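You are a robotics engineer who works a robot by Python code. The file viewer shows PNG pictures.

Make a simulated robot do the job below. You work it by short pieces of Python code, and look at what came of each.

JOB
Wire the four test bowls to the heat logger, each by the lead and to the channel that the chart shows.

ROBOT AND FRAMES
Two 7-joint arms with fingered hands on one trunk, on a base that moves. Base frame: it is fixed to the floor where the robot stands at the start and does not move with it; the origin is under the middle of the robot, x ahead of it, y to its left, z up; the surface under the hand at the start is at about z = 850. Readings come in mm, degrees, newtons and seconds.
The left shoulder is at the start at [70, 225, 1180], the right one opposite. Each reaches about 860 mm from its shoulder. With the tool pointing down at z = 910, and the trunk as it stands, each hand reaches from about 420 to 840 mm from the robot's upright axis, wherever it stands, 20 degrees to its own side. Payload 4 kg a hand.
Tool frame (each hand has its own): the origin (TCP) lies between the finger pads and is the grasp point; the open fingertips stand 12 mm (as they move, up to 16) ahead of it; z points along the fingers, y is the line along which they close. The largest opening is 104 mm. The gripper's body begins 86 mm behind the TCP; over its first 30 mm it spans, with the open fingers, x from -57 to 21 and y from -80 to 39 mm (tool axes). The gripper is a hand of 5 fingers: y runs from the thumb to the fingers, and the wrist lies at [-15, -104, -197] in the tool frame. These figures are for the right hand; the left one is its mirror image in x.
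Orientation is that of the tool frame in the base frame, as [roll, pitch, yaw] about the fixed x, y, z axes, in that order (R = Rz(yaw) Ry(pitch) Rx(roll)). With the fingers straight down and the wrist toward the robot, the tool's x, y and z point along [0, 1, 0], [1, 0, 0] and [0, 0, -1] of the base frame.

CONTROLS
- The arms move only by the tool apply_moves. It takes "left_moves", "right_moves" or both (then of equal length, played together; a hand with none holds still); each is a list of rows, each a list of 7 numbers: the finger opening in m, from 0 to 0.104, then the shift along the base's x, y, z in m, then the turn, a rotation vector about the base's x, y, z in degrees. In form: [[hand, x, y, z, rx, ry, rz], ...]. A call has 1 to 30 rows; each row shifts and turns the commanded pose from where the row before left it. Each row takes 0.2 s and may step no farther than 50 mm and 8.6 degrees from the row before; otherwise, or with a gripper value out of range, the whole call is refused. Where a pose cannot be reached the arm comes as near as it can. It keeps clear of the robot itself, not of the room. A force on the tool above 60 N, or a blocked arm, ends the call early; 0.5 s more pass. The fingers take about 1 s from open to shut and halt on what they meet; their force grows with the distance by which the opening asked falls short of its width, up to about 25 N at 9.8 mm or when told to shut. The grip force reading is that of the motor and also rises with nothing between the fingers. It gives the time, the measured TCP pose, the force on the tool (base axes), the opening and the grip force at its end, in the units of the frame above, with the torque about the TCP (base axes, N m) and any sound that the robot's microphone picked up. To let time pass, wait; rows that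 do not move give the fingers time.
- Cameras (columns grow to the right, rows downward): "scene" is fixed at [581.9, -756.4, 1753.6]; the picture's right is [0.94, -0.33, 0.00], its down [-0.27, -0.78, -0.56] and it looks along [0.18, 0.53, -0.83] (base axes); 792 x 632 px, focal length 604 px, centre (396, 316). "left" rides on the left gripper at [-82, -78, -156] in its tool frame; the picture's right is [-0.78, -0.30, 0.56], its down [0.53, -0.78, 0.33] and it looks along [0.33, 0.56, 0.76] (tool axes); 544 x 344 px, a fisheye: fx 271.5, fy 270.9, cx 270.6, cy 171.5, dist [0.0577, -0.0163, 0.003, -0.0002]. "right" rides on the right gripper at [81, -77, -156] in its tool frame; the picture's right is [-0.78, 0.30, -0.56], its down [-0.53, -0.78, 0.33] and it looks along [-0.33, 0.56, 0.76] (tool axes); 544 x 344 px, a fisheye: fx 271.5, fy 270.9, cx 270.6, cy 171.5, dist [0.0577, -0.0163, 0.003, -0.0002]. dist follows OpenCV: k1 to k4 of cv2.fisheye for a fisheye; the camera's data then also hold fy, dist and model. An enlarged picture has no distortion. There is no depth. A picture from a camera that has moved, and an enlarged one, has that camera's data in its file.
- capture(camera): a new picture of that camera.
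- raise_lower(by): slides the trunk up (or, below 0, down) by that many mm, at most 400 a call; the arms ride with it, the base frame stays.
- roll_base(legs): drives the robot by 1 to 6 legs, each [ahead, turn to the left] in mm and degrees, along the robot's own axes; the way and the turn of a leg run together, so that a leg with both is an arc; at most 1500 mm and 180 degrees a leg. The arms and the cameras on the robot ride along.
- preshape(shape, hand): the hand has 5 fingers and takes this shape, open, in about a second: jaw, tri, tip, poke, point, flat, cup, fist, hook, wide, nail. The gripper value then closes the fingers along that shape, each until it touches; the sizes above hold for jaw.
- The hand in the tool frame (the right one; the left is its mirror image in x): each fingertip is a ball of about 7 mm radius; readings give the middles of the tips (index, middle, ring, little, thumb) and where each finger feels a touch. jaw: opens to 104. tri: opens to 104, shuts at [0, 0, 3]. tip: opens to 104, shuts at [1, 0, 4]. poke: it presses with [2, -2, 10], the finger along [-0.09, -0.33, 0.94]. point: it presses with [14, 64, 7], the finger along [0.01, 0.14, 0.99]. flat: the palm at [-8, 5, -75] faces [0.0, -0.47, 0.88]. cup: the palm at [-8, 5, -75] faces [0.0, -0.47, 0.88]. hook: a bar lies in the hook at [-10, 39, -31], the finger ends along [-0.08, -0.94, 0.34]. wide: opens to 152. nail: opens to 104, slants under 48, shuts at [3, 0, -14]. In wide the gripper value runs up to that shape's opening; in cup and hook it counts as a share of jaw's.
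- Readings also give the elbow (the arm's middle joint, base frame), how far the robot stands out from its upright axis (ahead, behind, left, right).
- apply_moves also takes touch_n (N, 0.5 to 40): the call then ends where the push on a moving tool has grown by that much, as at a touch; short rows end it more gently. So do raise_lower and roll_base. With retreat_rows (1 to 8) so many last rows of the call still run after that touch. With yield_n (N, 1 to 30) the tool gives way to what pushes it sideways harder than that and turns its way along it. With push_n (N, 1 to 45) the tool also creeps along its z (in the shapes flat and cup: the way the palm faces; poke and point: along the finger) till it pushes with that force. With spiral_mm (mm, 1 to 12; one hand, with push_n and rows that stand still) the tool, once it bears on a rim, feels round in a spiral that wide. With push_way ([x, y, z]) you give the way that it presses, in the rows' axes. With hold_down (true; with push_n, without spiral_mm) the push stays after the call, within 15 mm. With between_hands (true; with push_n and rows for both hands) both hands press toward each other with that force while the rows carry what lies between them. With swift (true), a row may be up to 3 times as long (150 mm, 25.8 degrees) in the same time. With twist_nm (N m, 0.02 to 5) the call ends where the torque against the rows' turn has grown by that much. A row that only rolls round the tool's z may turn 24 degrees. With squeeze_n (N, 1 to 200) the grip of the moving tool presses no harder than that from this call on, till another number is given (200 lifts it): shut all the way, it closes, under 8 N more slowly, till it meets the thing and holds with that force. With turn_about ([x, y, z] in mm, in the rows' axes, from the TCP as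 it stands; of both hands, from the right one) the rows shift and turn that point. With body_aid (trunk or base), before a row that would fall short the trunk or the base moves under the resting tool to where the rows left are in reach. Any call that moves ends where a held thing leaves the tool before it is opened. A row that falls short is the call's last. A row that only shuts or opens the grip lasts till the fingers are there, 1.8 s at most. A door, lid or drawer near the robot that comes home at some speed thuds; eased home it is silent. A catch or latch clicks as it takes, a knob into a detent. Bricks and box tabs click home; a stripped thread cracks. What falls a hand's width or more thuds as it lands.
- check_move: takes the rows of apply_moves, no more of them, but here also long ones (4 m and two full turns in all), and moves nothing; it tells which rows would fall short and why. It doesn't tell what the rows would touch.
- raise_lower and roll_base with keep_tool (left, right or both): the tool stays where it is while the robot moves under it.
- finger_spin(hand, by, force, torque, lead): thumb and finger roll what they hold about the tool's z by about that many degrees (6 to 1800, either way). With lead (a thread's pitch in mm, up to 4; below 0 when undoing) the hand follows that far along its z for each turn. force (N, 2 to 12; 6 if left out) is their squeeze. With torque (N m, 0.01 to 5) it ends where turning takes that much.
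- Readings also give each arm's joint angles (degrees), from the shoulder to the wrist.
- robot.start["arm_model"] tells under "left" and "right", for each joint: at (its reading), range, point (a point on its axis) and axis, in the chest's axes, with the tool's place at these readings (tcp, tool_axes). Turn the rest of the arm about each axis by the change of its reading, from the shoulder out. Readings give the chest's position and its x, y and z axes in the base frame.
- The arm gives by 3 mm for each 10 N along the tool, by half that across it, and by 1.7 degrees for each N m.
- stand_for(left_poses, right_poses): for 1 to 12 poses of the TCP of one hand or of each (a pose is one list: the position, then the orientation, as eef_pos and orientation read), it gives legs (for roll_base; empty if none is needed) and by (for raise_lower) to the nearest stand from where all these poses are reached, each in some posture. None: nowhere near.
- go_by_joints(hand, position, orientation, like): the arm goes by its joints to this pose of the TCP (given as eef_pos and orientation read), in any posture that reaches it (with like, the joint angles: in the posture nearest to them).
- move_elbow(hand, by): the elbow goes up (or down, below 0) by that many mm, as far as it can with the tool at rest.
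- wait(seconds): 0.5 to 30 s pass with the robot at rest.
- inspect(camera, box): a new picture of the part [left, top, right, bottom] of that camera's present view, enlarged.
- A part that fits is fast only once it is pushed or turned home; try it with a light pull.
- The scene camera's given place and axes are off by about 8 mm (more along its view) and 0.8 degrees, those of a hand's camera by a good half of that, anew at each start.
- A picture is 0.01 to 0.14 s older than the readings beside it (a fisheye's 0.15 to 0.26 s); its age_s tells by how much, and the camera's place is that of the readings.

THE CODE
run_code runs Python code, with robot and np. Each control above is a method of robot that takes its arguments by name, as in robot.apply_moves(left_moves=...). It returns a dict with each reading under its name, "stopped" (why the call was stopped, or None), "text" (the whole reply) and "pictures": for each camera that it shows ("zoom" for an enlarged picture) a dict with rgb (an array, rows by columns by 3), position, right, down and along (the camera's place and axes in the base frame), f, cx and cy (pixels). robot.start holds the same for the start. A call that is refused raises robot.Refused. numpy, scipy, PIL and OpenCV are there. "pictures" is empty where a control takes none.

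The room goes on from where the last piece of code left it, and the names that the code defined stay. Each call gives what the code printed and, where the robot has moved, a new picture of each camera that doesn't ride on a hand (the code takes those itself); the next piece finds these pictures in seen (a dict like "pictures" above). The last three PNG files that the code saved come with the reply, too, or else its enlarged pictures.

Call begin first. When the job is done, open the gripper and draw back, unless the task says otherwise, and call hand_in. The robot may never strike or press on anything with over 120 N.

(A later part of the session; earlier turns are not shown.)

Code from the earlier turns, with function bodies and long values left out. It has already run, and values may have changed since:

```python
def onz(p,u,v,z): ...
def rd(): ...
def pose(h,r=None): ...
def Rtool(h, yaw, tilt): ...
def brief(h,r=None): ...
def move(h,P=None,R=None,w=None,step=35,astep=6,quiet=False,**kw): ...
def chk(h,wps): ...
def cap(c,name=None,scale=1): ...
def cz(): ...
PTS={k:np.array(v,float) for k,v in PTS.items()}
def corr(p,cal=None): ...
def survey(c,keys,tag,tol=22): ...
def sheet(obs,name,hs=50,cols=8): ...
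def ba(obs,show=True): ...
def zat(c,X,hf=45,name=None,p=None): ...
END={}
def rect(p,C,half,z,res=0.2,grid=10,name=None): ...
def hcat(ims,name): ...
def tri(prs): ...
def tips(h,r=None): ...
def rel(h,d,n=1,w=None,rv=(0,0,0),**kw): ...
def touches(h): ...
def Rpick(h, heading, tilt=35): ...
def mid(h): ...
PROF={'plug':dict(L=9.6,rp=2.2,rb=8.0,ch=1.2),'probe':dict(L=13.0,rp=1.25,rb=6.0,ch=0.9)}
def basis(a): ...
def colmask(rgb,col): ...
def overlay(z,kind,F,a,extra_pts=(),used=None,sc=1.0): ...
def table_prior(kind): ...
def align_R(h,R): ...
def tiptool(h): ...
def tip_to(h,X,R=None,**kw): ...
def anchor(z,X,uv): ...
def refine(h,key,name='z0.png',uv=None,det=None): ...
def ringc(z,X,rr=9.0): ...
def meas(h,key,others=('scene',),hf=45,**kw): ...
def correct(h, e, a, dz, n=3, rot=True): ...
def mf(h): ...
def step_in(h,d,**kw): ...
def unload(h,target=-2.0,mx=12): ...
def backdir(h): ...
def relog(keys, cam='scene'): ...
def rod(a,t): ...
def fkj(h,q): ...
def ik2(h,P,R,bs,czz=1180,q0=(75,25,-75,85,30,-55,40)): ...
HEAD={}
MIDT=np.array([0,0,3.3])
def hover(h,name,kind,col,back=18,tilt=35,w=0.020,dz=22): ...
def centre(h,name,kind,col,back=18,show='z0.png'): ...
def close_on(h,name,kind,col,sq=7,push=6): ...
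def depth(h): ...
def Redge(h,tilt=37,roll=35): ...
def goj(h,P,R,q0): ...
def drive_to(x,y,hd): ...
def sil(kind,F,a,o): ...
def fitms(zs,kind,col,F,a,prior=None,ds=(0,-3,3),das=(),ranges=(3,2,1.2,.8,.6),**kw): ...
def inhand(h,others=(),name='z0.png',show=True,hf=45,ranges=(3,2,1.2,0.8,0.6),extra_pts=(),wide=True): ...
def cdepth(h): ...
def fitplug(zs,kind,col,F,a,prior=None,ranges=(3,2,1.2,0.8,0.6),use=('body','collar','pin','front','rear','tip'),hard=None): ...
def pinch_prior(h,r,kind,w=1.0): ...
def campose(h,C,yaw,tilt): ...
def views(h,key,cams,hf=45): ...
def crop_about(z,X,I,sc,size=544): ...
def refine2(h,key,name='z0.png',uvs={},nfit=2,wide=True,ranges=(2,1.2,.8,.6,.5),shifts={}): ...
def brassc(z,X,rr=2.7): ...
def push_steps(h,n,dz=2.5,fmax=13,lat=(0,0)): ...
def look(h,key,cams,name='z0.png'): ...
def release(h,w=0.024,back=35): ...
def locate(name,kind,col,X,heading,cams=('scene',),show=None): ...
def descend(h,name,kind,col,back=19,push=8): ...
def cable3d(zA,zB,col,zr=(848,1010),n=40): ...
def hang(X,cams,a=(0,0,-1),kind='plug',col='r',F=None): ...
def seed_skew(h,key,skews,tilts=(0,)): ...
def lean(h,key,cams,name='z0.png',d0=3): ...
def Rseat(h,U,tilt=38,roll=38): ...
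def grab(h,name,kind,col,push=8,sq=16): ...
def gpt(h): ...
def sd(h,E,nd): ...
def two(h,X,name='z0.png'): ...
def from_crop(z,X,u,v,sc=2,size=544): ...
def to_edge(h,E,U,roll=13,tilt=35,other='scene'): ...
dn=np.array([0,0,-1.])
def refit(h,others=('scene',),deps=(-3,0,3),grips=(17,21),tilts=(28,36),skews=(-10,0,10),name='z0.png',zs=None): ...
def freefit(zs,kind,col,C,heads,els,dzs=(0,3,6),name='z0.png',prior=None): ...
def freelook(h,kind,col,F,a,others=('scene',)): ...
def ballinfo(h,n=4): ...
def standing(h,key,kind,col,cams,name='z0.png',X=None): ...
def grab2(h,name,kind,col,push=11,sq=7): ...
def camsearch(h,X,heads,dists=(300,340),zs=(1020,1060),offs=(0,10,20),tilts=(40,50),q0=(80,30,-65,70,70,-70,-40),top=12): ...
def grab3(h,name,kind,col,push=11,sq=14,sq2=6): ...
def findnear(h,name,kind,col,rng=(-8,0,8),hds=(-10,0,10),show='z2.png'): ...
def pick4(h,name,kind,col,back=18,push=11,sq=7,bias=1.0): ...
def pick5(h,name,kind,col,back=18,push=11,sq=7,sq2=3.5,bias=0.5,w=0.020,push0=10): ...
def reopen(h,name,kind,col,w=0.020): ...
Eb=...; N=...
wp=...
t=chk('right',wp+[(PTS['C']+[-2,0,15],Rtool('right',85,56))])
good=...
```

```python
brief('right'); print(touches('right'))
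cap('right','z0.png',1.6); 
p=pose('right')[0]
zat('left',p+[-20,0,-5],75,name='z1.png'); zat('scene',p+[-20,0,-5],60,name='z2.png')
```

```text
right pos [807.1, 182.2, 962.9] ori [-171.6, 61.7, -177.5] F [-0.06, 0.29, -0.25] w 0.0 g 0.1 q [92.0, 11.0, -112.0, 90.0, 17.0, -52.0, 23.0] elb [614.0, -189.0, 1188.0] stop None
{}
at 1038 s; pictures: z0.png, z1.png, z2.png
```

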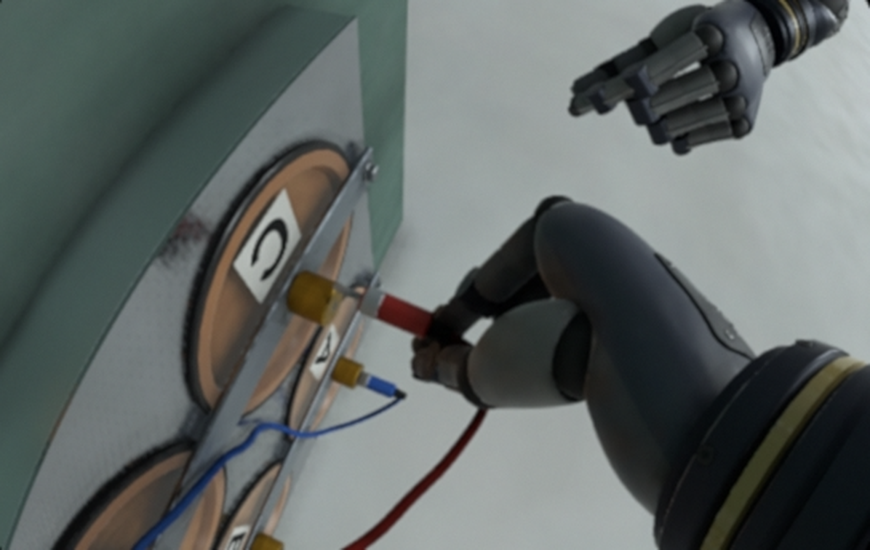

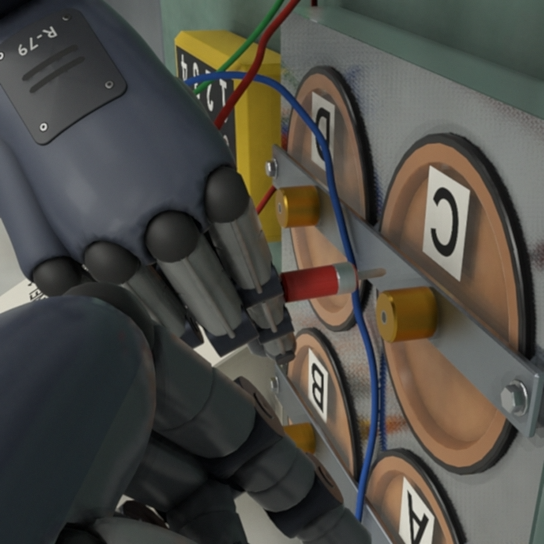

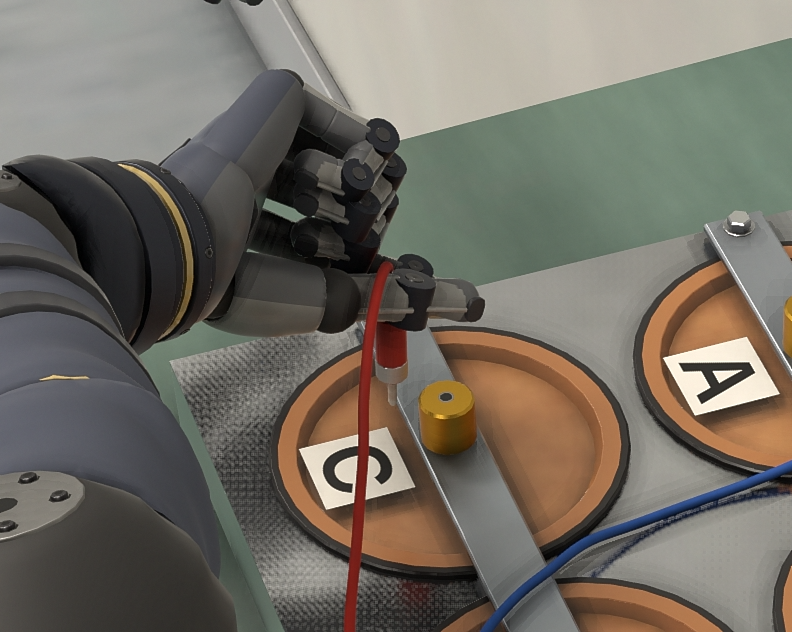

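```python
rel('right',(0,0,12),n=4); rel('right',(0,0,0),n=4); rd()
def dangle(key,kind,col,F0,cams=('right','left'),name='z0.png',rng=(-4,0,4),zr=(-4,0,4),anch=True):
    X=PTS[key]; zs=[]
    for c in cams:
        z=zat(c,(np.array(F0)+X)/2+[0,0,5],52 if c=='scene' else 45)
        if c!='scene' and anch:
            u,sc=brassc(z,X); z,sh=anchor(z,X,u); print('anchor',c,np.round(u,1),round(sc,1),sh)
        z=dict(z); z['zmin']=X[2]+0.5; zs.append(z)
    best=None
    for dx in rng:
        for dy in rng:
            for dz in zr:
                F,a,used=fitplug(zs[:2],kind,col,np.array(F0)+[dx,dy,dz],np.array([0,0,-1.]),None,ranges=(3,1.5,.7)); k=np.prod([u.sum() for u in used])
                if best is None or k>best[0]: best=(k,F,a,used)
    k,F,a,used=best; tip=F+a*PROF[kind]['L']; print('F',F,'tip-hole',tip-X,'a',a.round(3),[int(u.sum()) for u in used]); ims=[]
    for i,z in enumerate(zs):
        sc=1 if z['cam']=='right' else 2
        I=overlay(z,kind,F,a,[X,[tip[0],tip[1],X[2]]],used[i] if i<2 else None,sc=sc); ims.append(crop_about(z,(tip+X)/2+[0,0,10],I,sc,520))
    hcat(ims,name); return F,a,tip-X
F,a,e=dangle('C','probe','r',(782,184,938))
```

```text
>> stopped in row 2 (right hand): the held thing left the tool; the commanded pose is now the measured one
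STOPPED stopped in row 2 (right hand): the held thing left the tool; the commanded pose is now the measured one
anchor right [169.  237.6] 24.1 [ 0.48 -1.86 -0.64]
anchor left [337.3 310.6] 30.3 [ 1.24  0.79 -0.3 ]
F [785.55 184.66 935.42] tip-hole [-19.99   0.75   9.02] a [-0.04 -0.03 -1.  ] [32, 35]
at 1047 s; pictures: scene, z0.png
```

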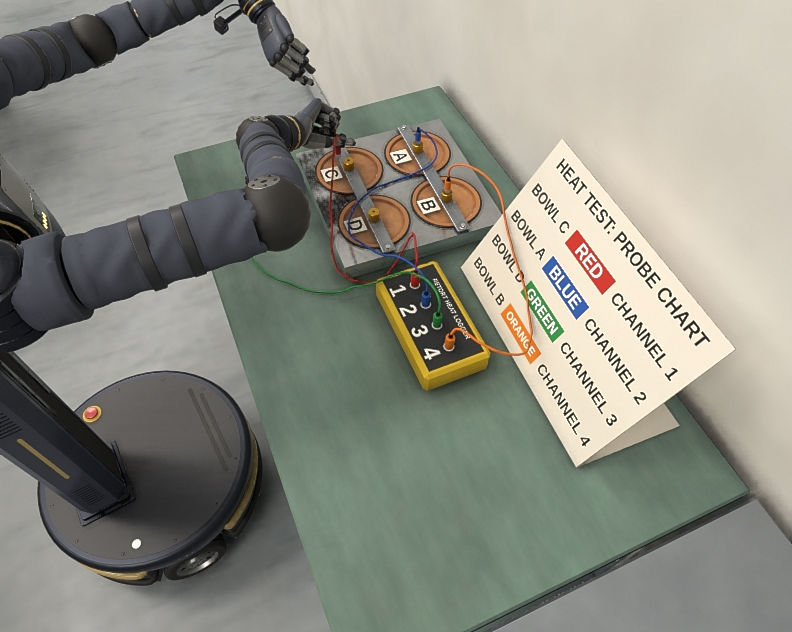

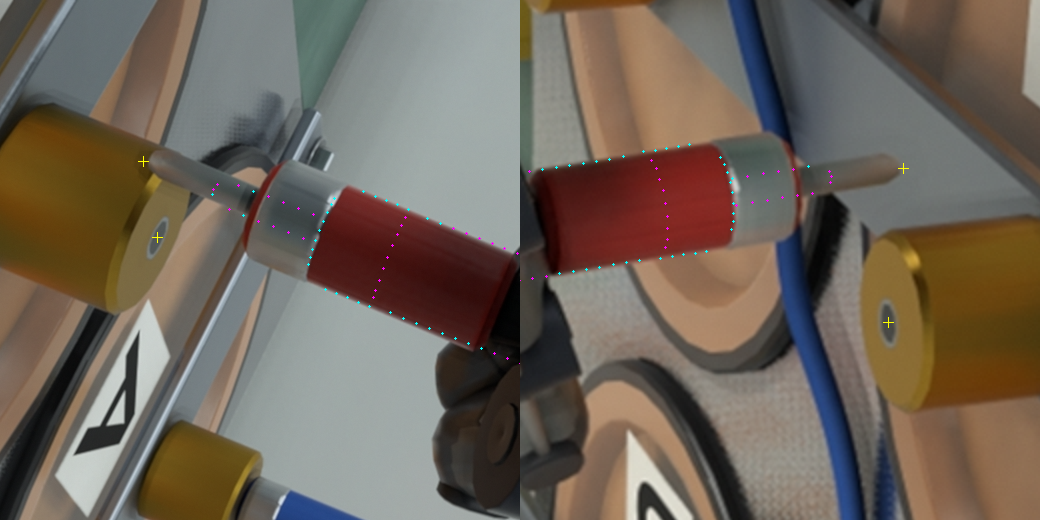

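```python
p0=pose('right')[0].copy()
r=rel('right',(0,0,7),n=4)
if not r['stopped']:
    r=rel('right',(20.3,-0.5,0),n=10); rel('right',(0,0,0),n=6)
rd(); print(pose('right')[0]-p0)
dd=pose('right')[0]-p0
F,a,e=dangle('C','probe','r',np.array([785.3,184.4,927.2])+dd,rng=(-2,0,2),zr=(-2,0,2))
```

```text
[19.7 -1.8  6.5]
anchor right [185.1 211.2] 27.2 [ 0.01 -1.56 -1.71]
anchor left [331.2 268.2] 30.8 [ 1.33  0.88 -0.39]
F [804.51 182.79 934.32] tip-hole [-1.11 -0.79  7.93] a [-0.05 -0.   -1.  ] [55, 63]
at 1059 s; pictures: scene, z0.png
```

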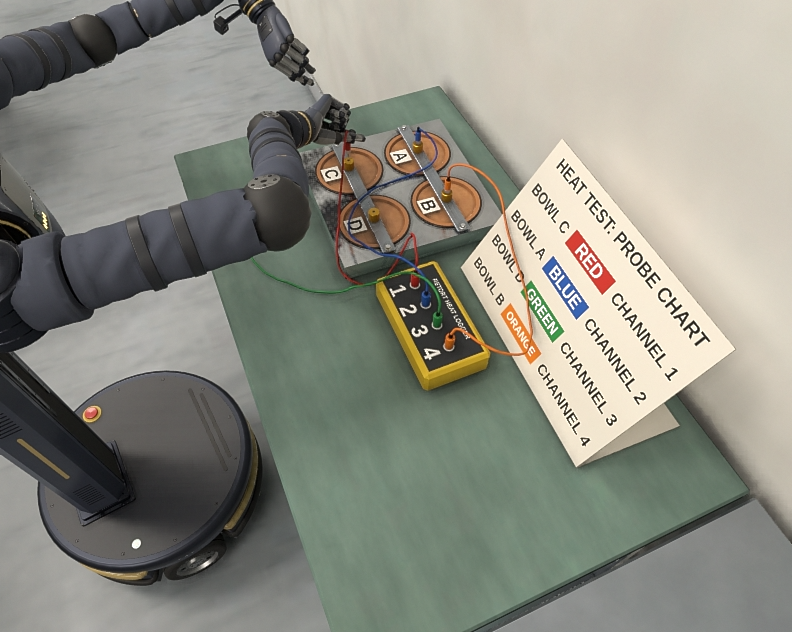

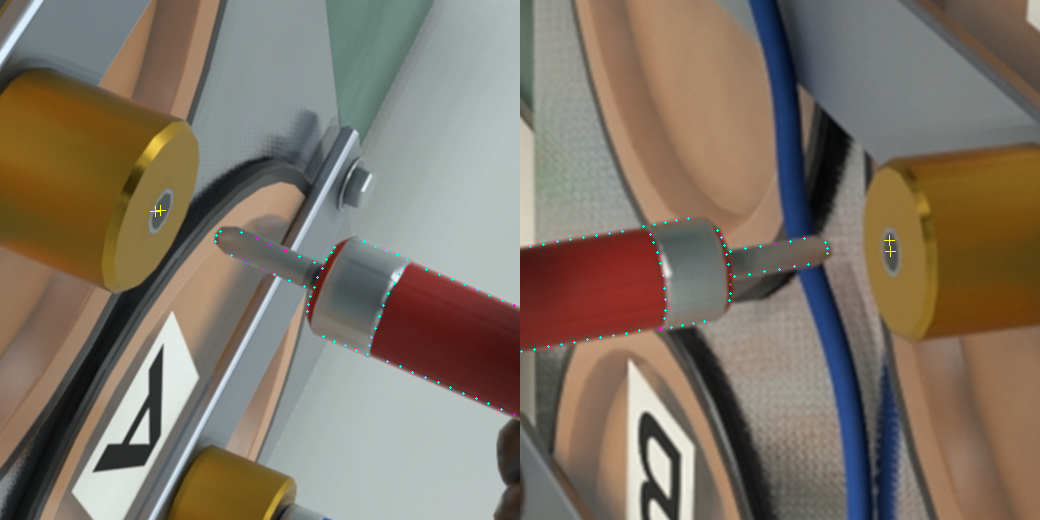

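```python
d=np.array([-e[0]+0.1,-e[1],-(e[2]-2.0)])
rel('right',d,n=4); rel('right',(0,0,0),n=5); rd()
F,a,e=dangle('C','probe','r',F+d,rng=(-1,1),zr=(-1,1))
```

```text
anchor right [191.8 221.5] 26.1 [ 0.16 -1.15 -0.88]
anchor left [318.8 268. ] 30.3 [ 1.33  0.88 -0.39]
F [806.   184.61 929.04] tip-hole [0.36 1.02 2.65] a [-0.05 -0.   -1.  ] [57, 63]
at 1069 s; pictures: scene, z0.png
```

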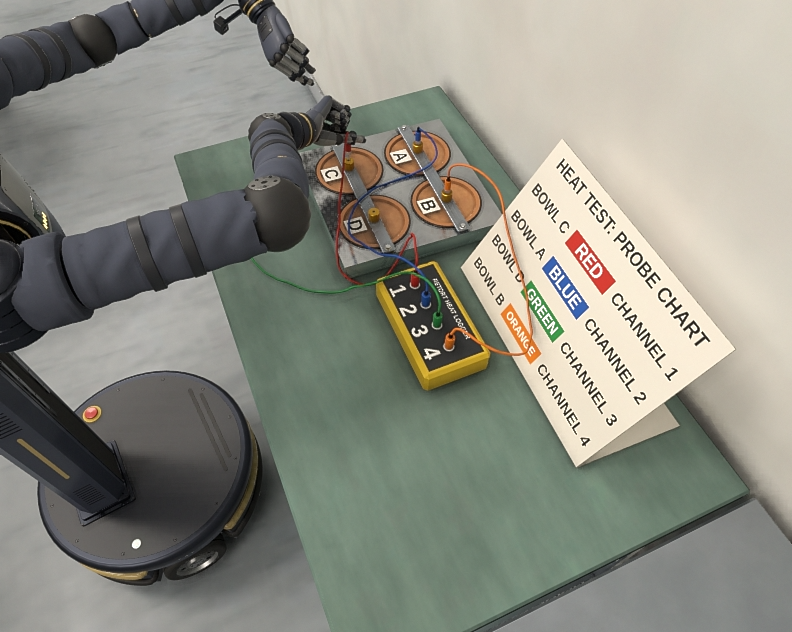

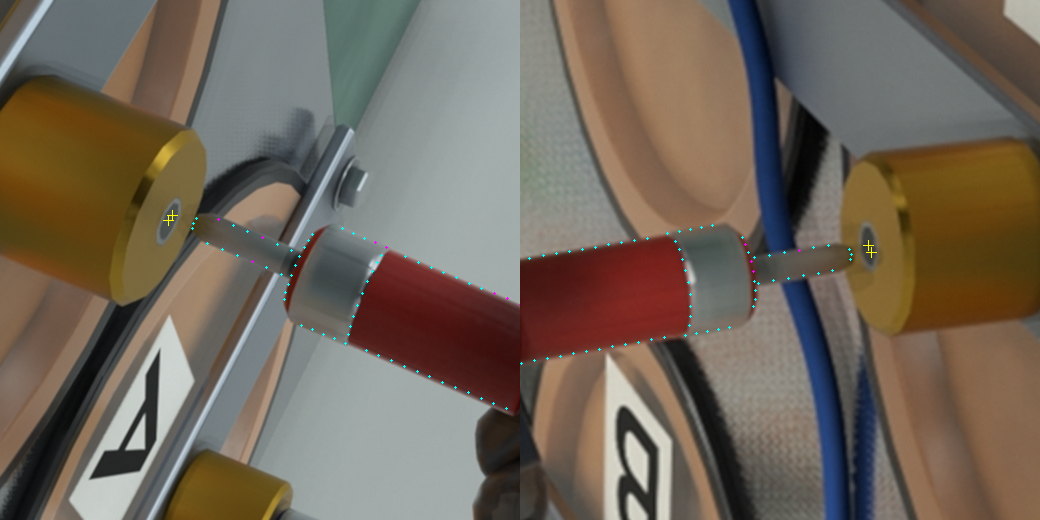

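```python
rel('right',(-0.3,-0.8,-0.8),n=2); rel('right',(0,0,0),n=2)
rel('right',(0,0,-6),n=6); rel('right',(0,0,0),n=3); rd()
F,a,e=dangle('C','probe','r',np.array([805,183.6,922.5]),rng=(-1,1),zr=(-1,1,3))
```

```text
anchor right [217.7 232.2] 17.8 [-0.05 -1.1  -1.65]
anchor left [307.4 268.3] 19.0 [ 1.23  0.79 -0.29]
F [805.61 183.43 924.22] tip-hole [ 0.25 -0.36 -2.18] a [-0.03 -0.02 -1.  ] [50, 56]
at 1080 s; pictures: scene, z0.png
```

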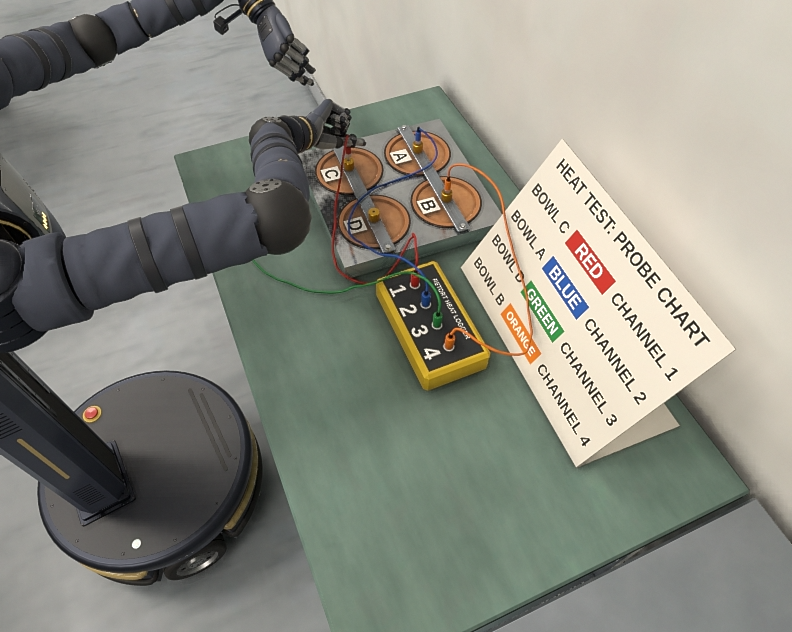

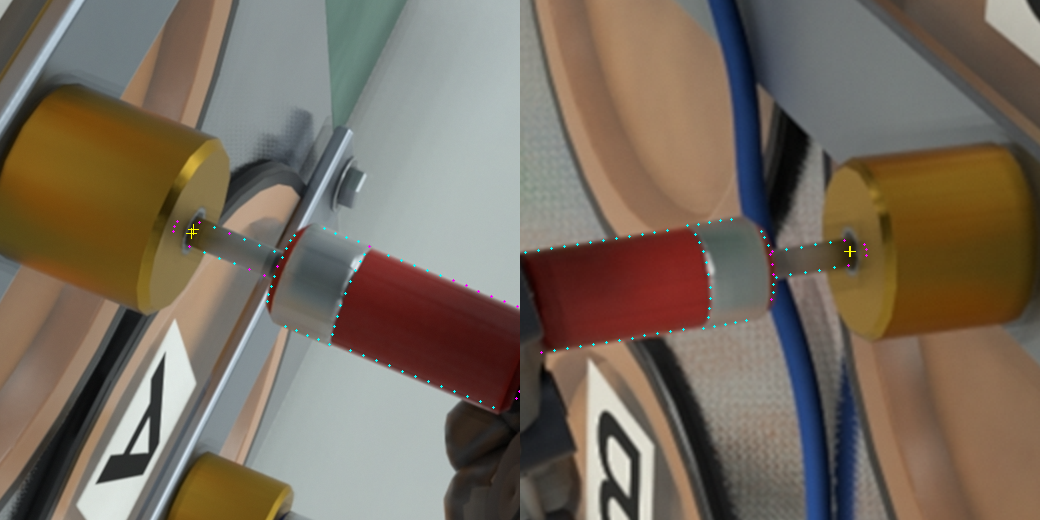

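```python
p0=pose('right')[0].copy()
for d in ((-0.8,0,-1),(0.6,0.7,-1),(0,-1.2,-1),(-0.4,0.5,-1)): rel('right',d,n=2)
rel('right',(0,0,0),n=3); rd(); print(pose('right')[0]-p0,pose('right')[0],mf('right'))
F,a,e=dangle('C','probe','r',np.array([805,183.6,921.5]),rng=(0,),zr=(-2,0,2))
zat('scene',PTS['C']+[0,0,35],52,name='z1.png')
```

```text
[-0.4 -0.8 -2.6] [827.6 180.5 953.8] [ 0.1  -0.07 -0.12]
anchor right [216.7 229.2] 15.4 [ 0.33 -1.18 -0.53]
anchor left [301.3 267.8] 18.9 [ 1.34  0.84 -0.28]
F [805.23 183.11 924.31] tip-hole [ 0.38 -0.59 -2.09] a [ 0.01 -0.01 -1.  ] [47, 55]
at 1086 s; pictures: scene, z0.png, z1.png
```

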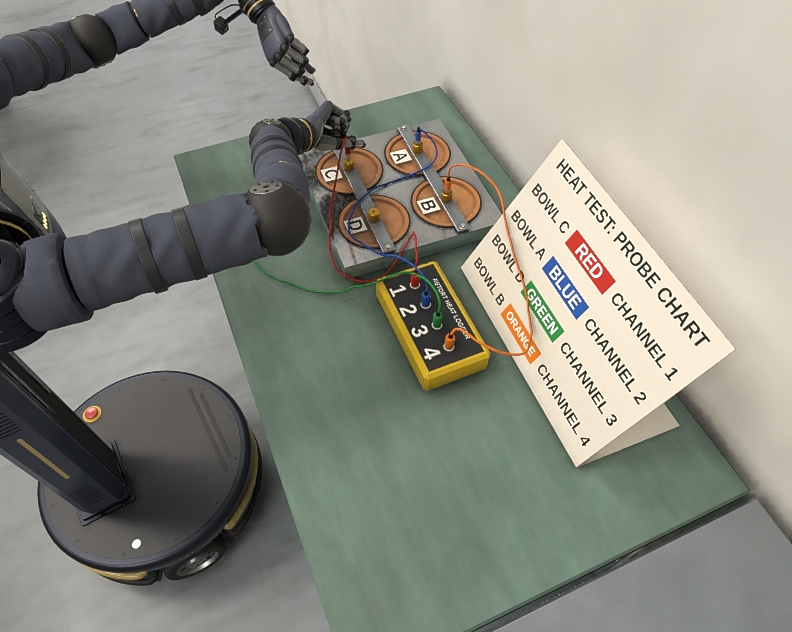

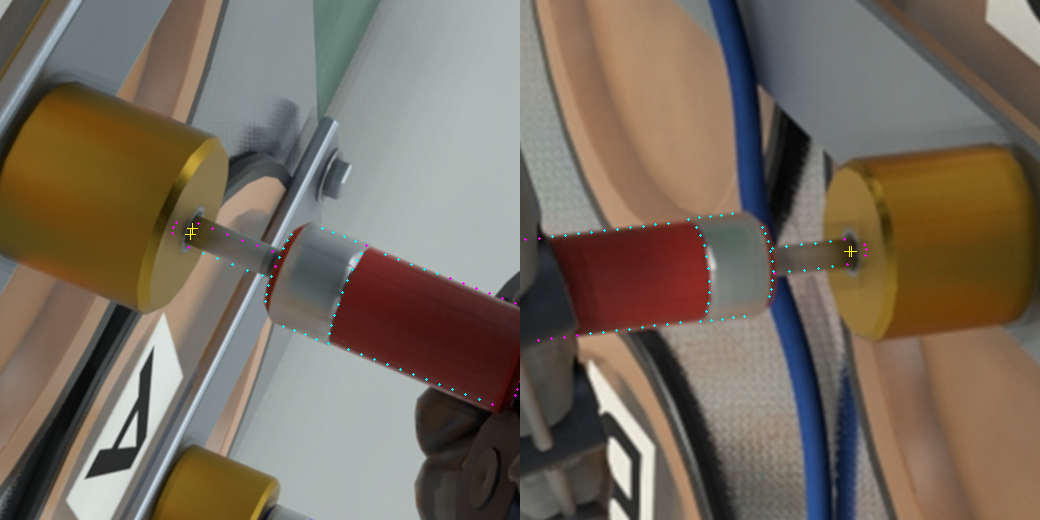

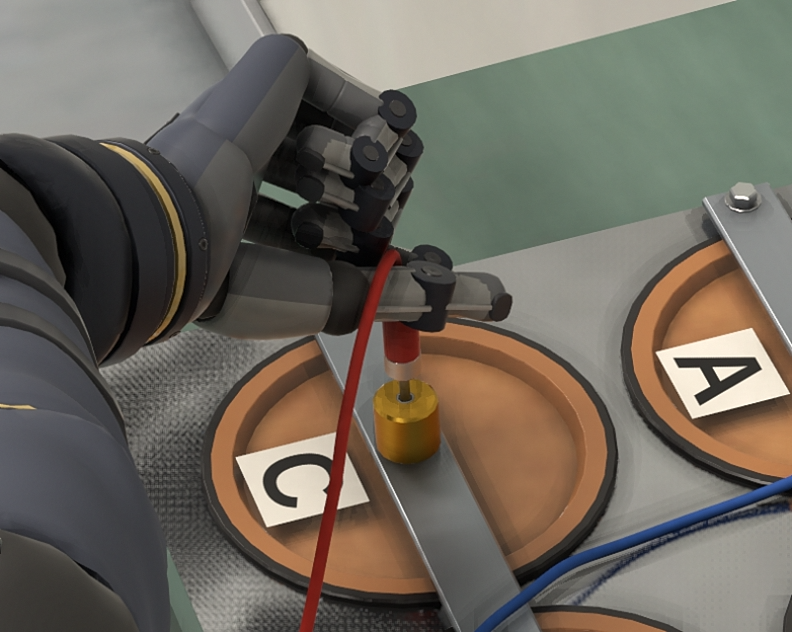

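```python
rel('right',(0,0,20),n=5); R=pose('right')[1]
wp=[(np.array([690,212,972]),R),(np.array([682,212,935]),R),(np.array([668,215,930]),Rtool('right',42,20)),(np.array([658,215,930]),Rtool('right',0,-15))]
t=chk('right',wp)
if 'every row' in t:
    for P_,R_ in wp[:2]: r=move('right',P_,R_,step=12,astep=4,quiet=True)
    rd(); cap('right','z0.png',1.3)
    for P_,R_ in wp[2:]: r=move('right',P_,R_,step=12,astep=4,quiet=True)
    rel('right',(0,0,0),n=4); rd(); brief('right')
    zat('right',pose('right')[0]+[0,5,-25],70,name='z1.png'); zat('left',pose('right')[0]+[0,5,-25],70,name='z2.png')
```

```text
CHECK every row is in reach
right fingertips at the last pose, as now bent (base frame): [[661.0, 218.0, 926.0], [656.0, 192.0, 984.0], [653.0, 174.0, 986.0], [652.0, 161.0, 989.0], [653.0, 213.0, 925.0]]
right pos [680.2, 214.8, 935.3] ori [-171.8, 61.5, -177.7] F [0.1, -0.4, 0.0] w 0.0 g 18.0 q [88.0, 2.0, -112.0, 103.0, 14.0, -73.0, 30.0] elb [610.0, -138.0, 1163.0] stop None
   err 3.3 0.0
right pos [659.2, 214.2, 930.0] ori [180.0, -15.0, 90.1] F [0.23, 0.03, 0.09] w 0.0 g 7.8 q [66.0, 4.0, -75.0, 96.0, 27.0, -95.0, 97.0] elb [584.0, -153.0, 1049.0] stop None
at 1104 s; pictures: scene, z0.png, z1.png, z2.png
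```

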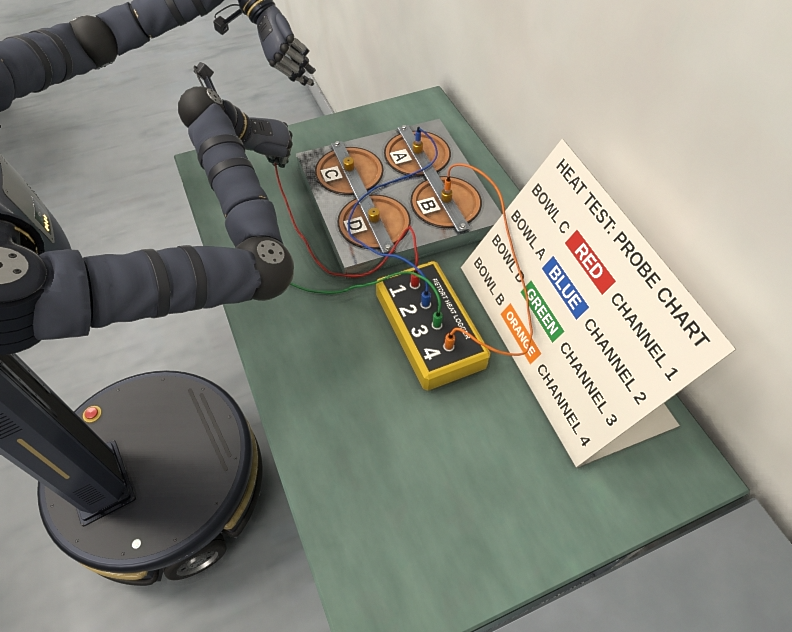

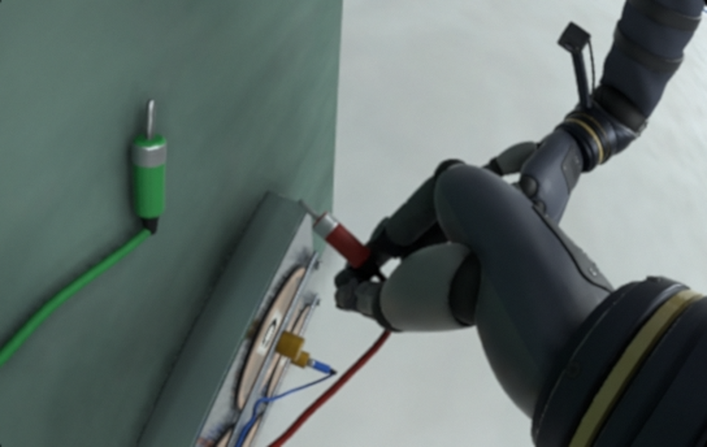

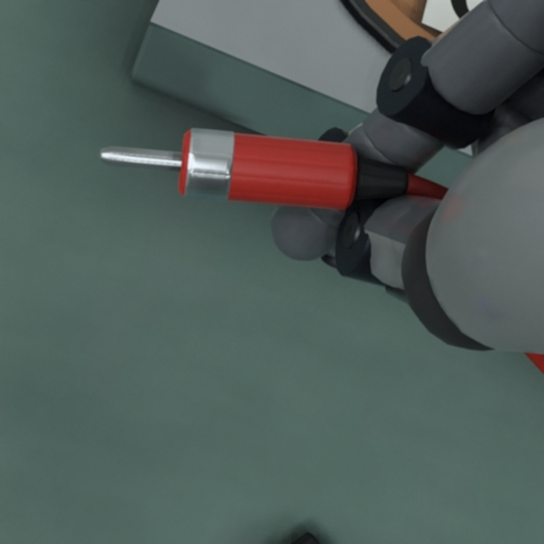

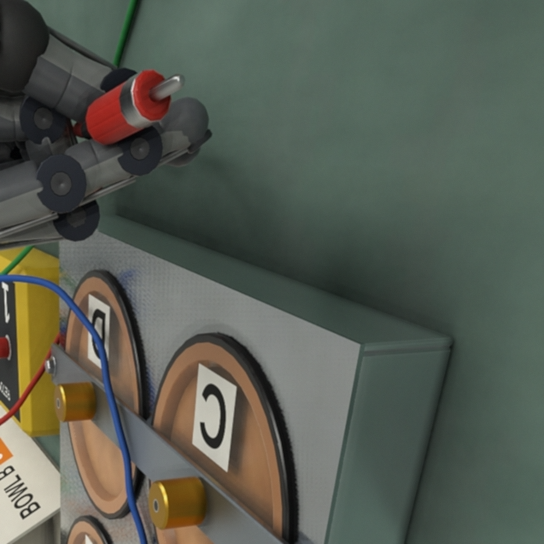

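```python
move('right',np.array([655,190,885]),Rtool('right',0,15),step=10,astep=4,quiet=True)
rel('right',(0,0,-26),n=13,touch_n=2); rel('right',(0,0,1.5),n=1); brief('right')
rd(); zat('right',pose('right')[0]+[0,10,0],60,name='z1.png')
for w in (0.006,0.010,0.014,0.018,0.024): rel('right',(0,0,0),n=2,w=w)
rel('right',(0,0,0),n=3); print(touches('right'),mf('right')); rd()
zat('right',pose('right')[0]+[0,10,0],60,name='z2.png')
```

```text
>> stopped in row 13 (right hand): the force on the tool changed by as much as was asked; the commanded pose now lies on the row's line, as far along as the tool got
STOPPED stopped in row 13 (right hand): the force on the tool changed by as much as was asked; the commanded pose now lies on the row's line, as far along as the tool got
right pos [655.7, 191.1, 861.3] ori [-179.9, 14.7, 90.1] F [0.4, 0.7, 0.0] w 0.0 g 7.5 q [73.0, -8.0, -92.0, 76.0, 38.0, -103.0, 90.0] elb [574.0, -84.0, 1086.0] stop None
{} [ 0.09  0.16 -0.15]
at 1116 s; pictures: scene, z1.png, z2.png
```

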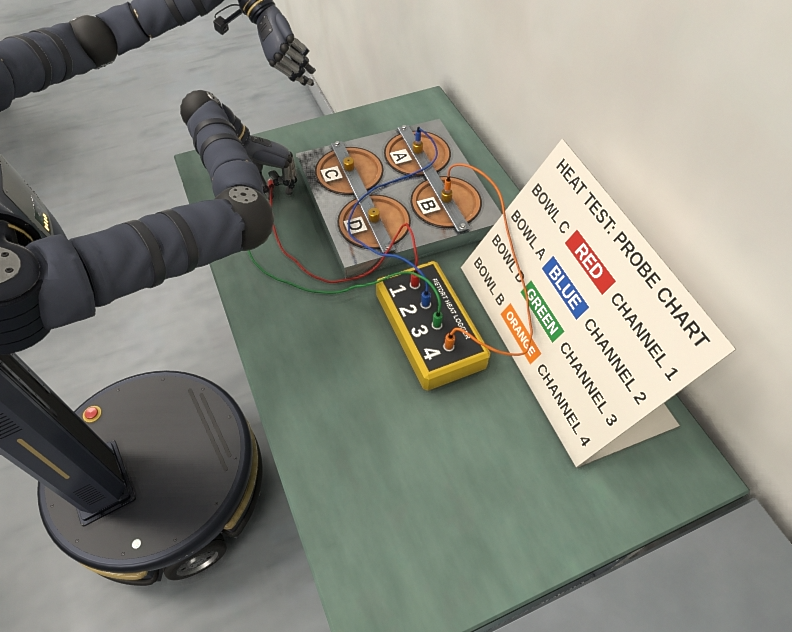

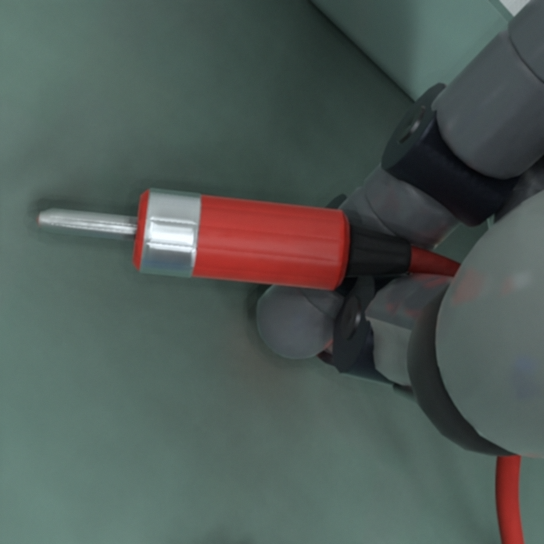

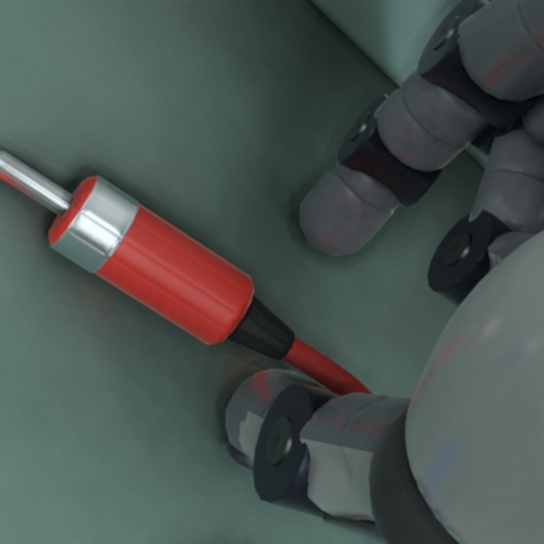

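```python
z=zat('right',np.array([655,220,856.]),60)
END['rP']=np.array([656,218,855.8]); HEAD['rP']=72
n=findnear('right','rP','probe','r',show='z0.png')
rel('right',(0,0,12),n=3); rel('right',(0,0,25),n=3); rd(); zat('right',END['rP'],60,name='z1.png')
R=Rpick('right',HEAD['rP'],35); av=np.array([np.cos(np.radians(HEAD['rP'])),np.sin(np.radians(HEAD['rP'])),0])
G=END['rP']+(15-18)*av; G[2]=859.5
move('right',G+[0,0,55]-R@MIDT,R,step=12,astep=5,quiet=True,w=0.020)
move('right',G+[0,0,22]-R@MIDT,R,step=10,touch_n=2.5); rd()
n=findnear('right','rP','probe','r',show='z2.png')
```

```text
rP [645.13 222.3  855.87] 93.2 53
right pos [645.2, 218.9, 885.4] ori [179.8, -35.1, 93.3] F [-0.4, -1.1, 0.9] w 18.4 g 0.0 q [60.0, 16.0, -84.0, 104.0, 18.0, -70.0, 114.0] elb [575.0, -222.0, 1024.0] stop None
   err 1.9 0.2
rP [639.13 216.78 855.8 ] 102.0 2
at 1124 s; pictures: scene, z0.png, z1.png, z2.png
```

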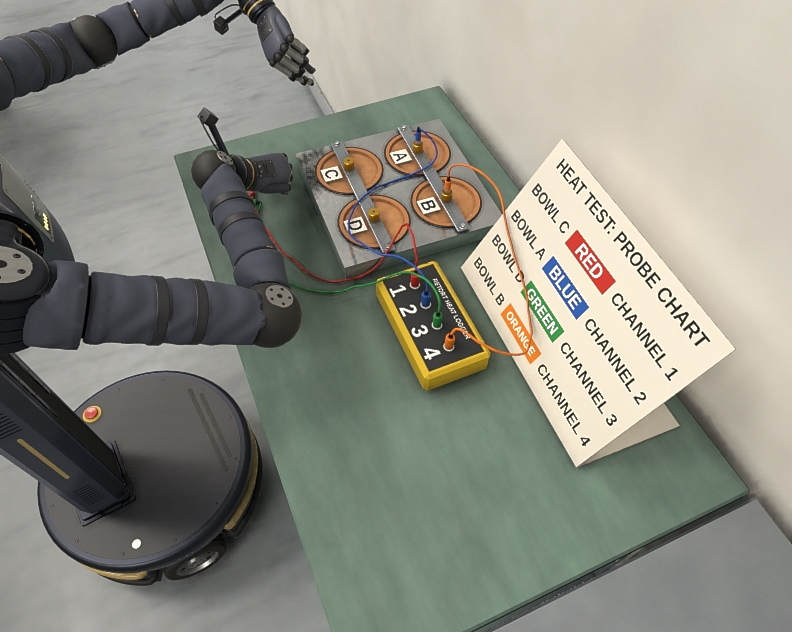

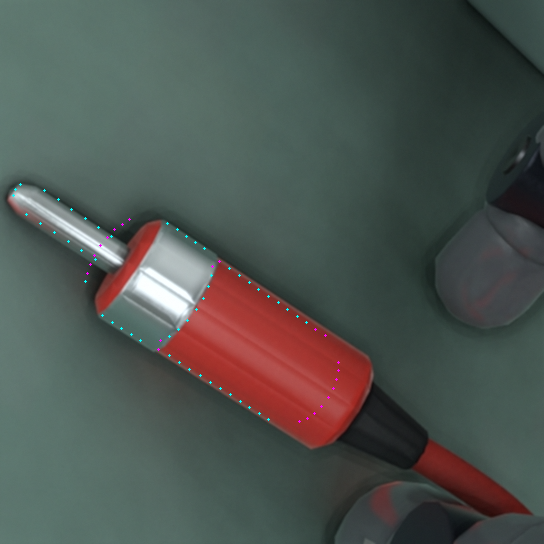

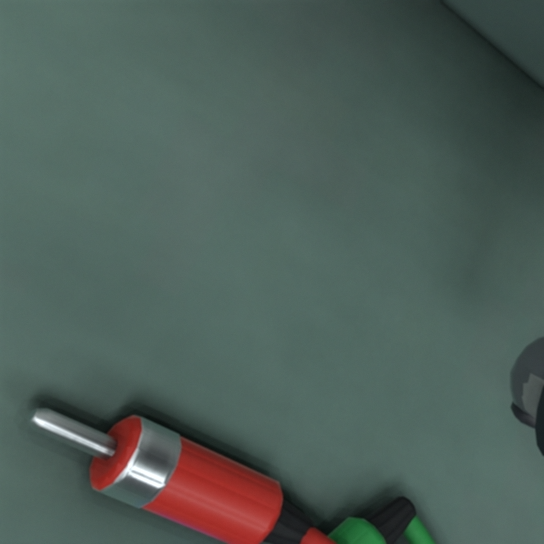

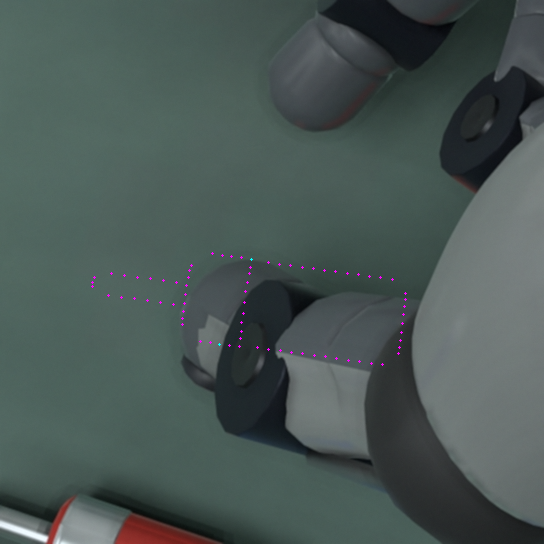

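```python
rel('right',(10,10,60),n=4); rd()
z=zat('right',np.array([595,205,856.]),70,name='z0.png'); cap('right','z1.png',1.5)
```

```text
at 1126 s; pictures: scene, z0.png, z1.png
```

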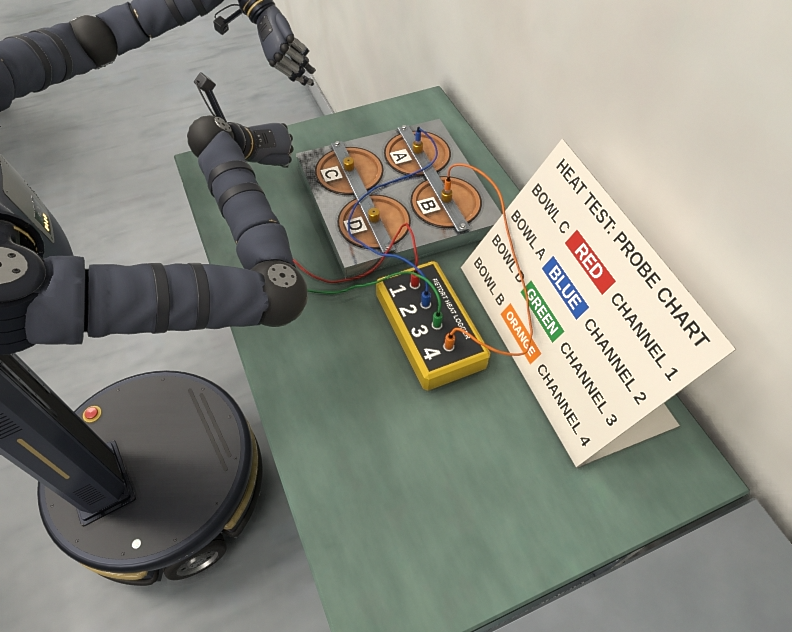

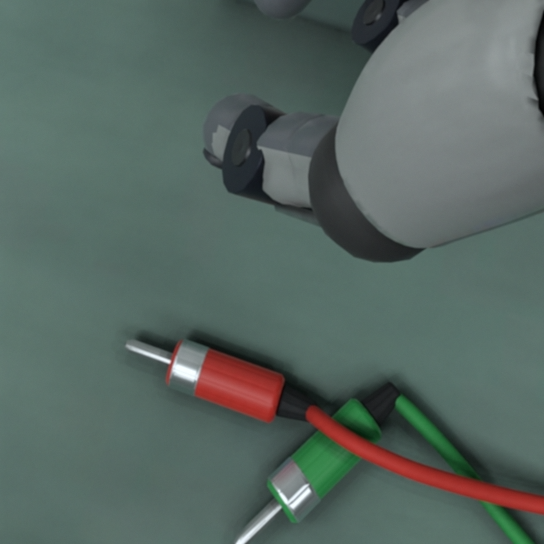

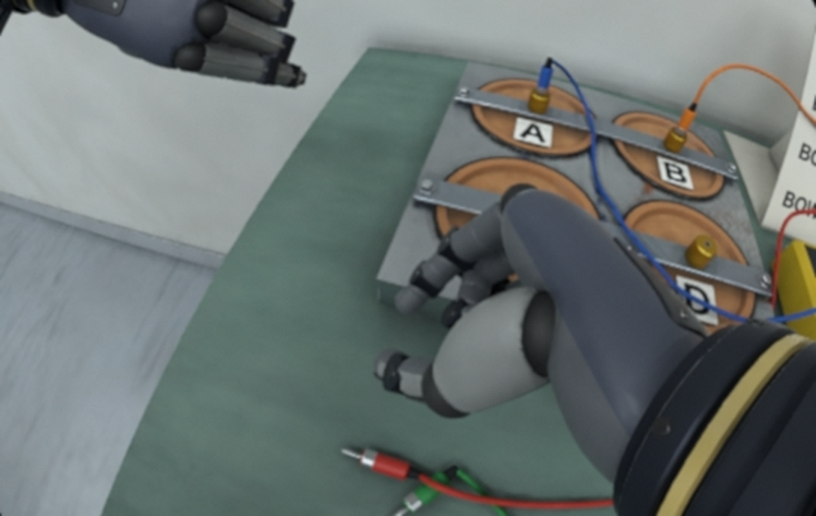

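```python
X=onz(corr(z),226,382,855.8); print(X)
END['rP']=X; HEAD['rP']=90
n=findnear('right','rP','probe','r',rng=(-3,0,3),show='z0.png')
R=Rpick('right',HEAD['rP'],35); av=np.array([np.cos(np.radians(HEAD['rP'])),np.sin(np.radians(HEAD['rP'])),0])
G=END['rP']+(15-18)*av; G[2]=859.5
move('right',G+[0,0,55]-R@MIDT,R,step=15,astep=5,quiet=True,w=0.021)
move('right',G+[0,0,22]-R@MIDT,R,step=10,quiet=True); rd()
ok=pick5('right','rP','probe','r',w=0.020)
print(ok)
```

```text
[600.8  220.29 855.8 ]
rP [601.15 220.58 855.73] 91.8 67
rP [601.23 220.96 855.77] 91.8 [46]
offset [-1.12  1.56  0.  ] z 885.5
rP [601.49 220.7  855.74] 91.7 [49]
offset [-0.25 -0.19  0.  ] z 870.4
  >> stopped in row 7 (right hand): the force on the tool changed by as much as was asked; the commanded pose now lies on the row's line, as far along as the tool got
STOPPED stopped in row 7 (right hand): the force on the tool changed by as much as was asked; the commanded pose now lies on the row's line, as far along as the tool got
right pos [601.4, 216.8, 862.8] ori [179.6, -35.2, 92.3] F [-0.58, -1.18, 8.64] w 20.1 g 0.0 q [56.0, 14.0, -88.0, 109.0, 11.0, -75.0, 120.0] elb [562.0, -220.0, 999.0] stop None
{'right_touch': [[-4.3, 17.1, 11.0], None, None, None, [-4.4, -19.3, 11.8]]}
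rP [599.65 219.83 855.72] 91.6 [55]
offset [-1.62 -1.87  0.  ] z 862.8
right pos [601.1, 215.5, 860.9] ori [179.4, -35.3, 92.3] F [-0.64, -1.0, 10.08] w 5.7 g 7.1 q [56.0, 14.0, -88.0, 108.0, 11.0, -75.0, 120.0] elb [564.0, -218.0, 1000.0] stop None
rP [598.1  221.13 855.75] 95.0 [45]
depth of axis beyond TCP 5.13 grip from front 19.0
contacts [[-1.5, 6.2, 7.3], None, None, None, [-0.1, -10.2, 7.5]] [6.8, 6.2] g 7.1 w 5.7
861.3 2.5 contacts [[0.4, 4.0, 6.5], None, None, None, [0.4, -7.6, 5.6]] [5.1, 4.3] g 3.8 w 5.0
  >> stopped in row 3 (right hand): the held thing left the tool; the commanded pose is now the measured one
STOPPED stopped in row 3 (right hand): the held thing left the tool; the commanded pose is now the measured one
contacts None [] g 3.5 w 0.0
NOT HELD
False
at 1138 s; pictures: scene, z0.png, z1.png, z2.png
```

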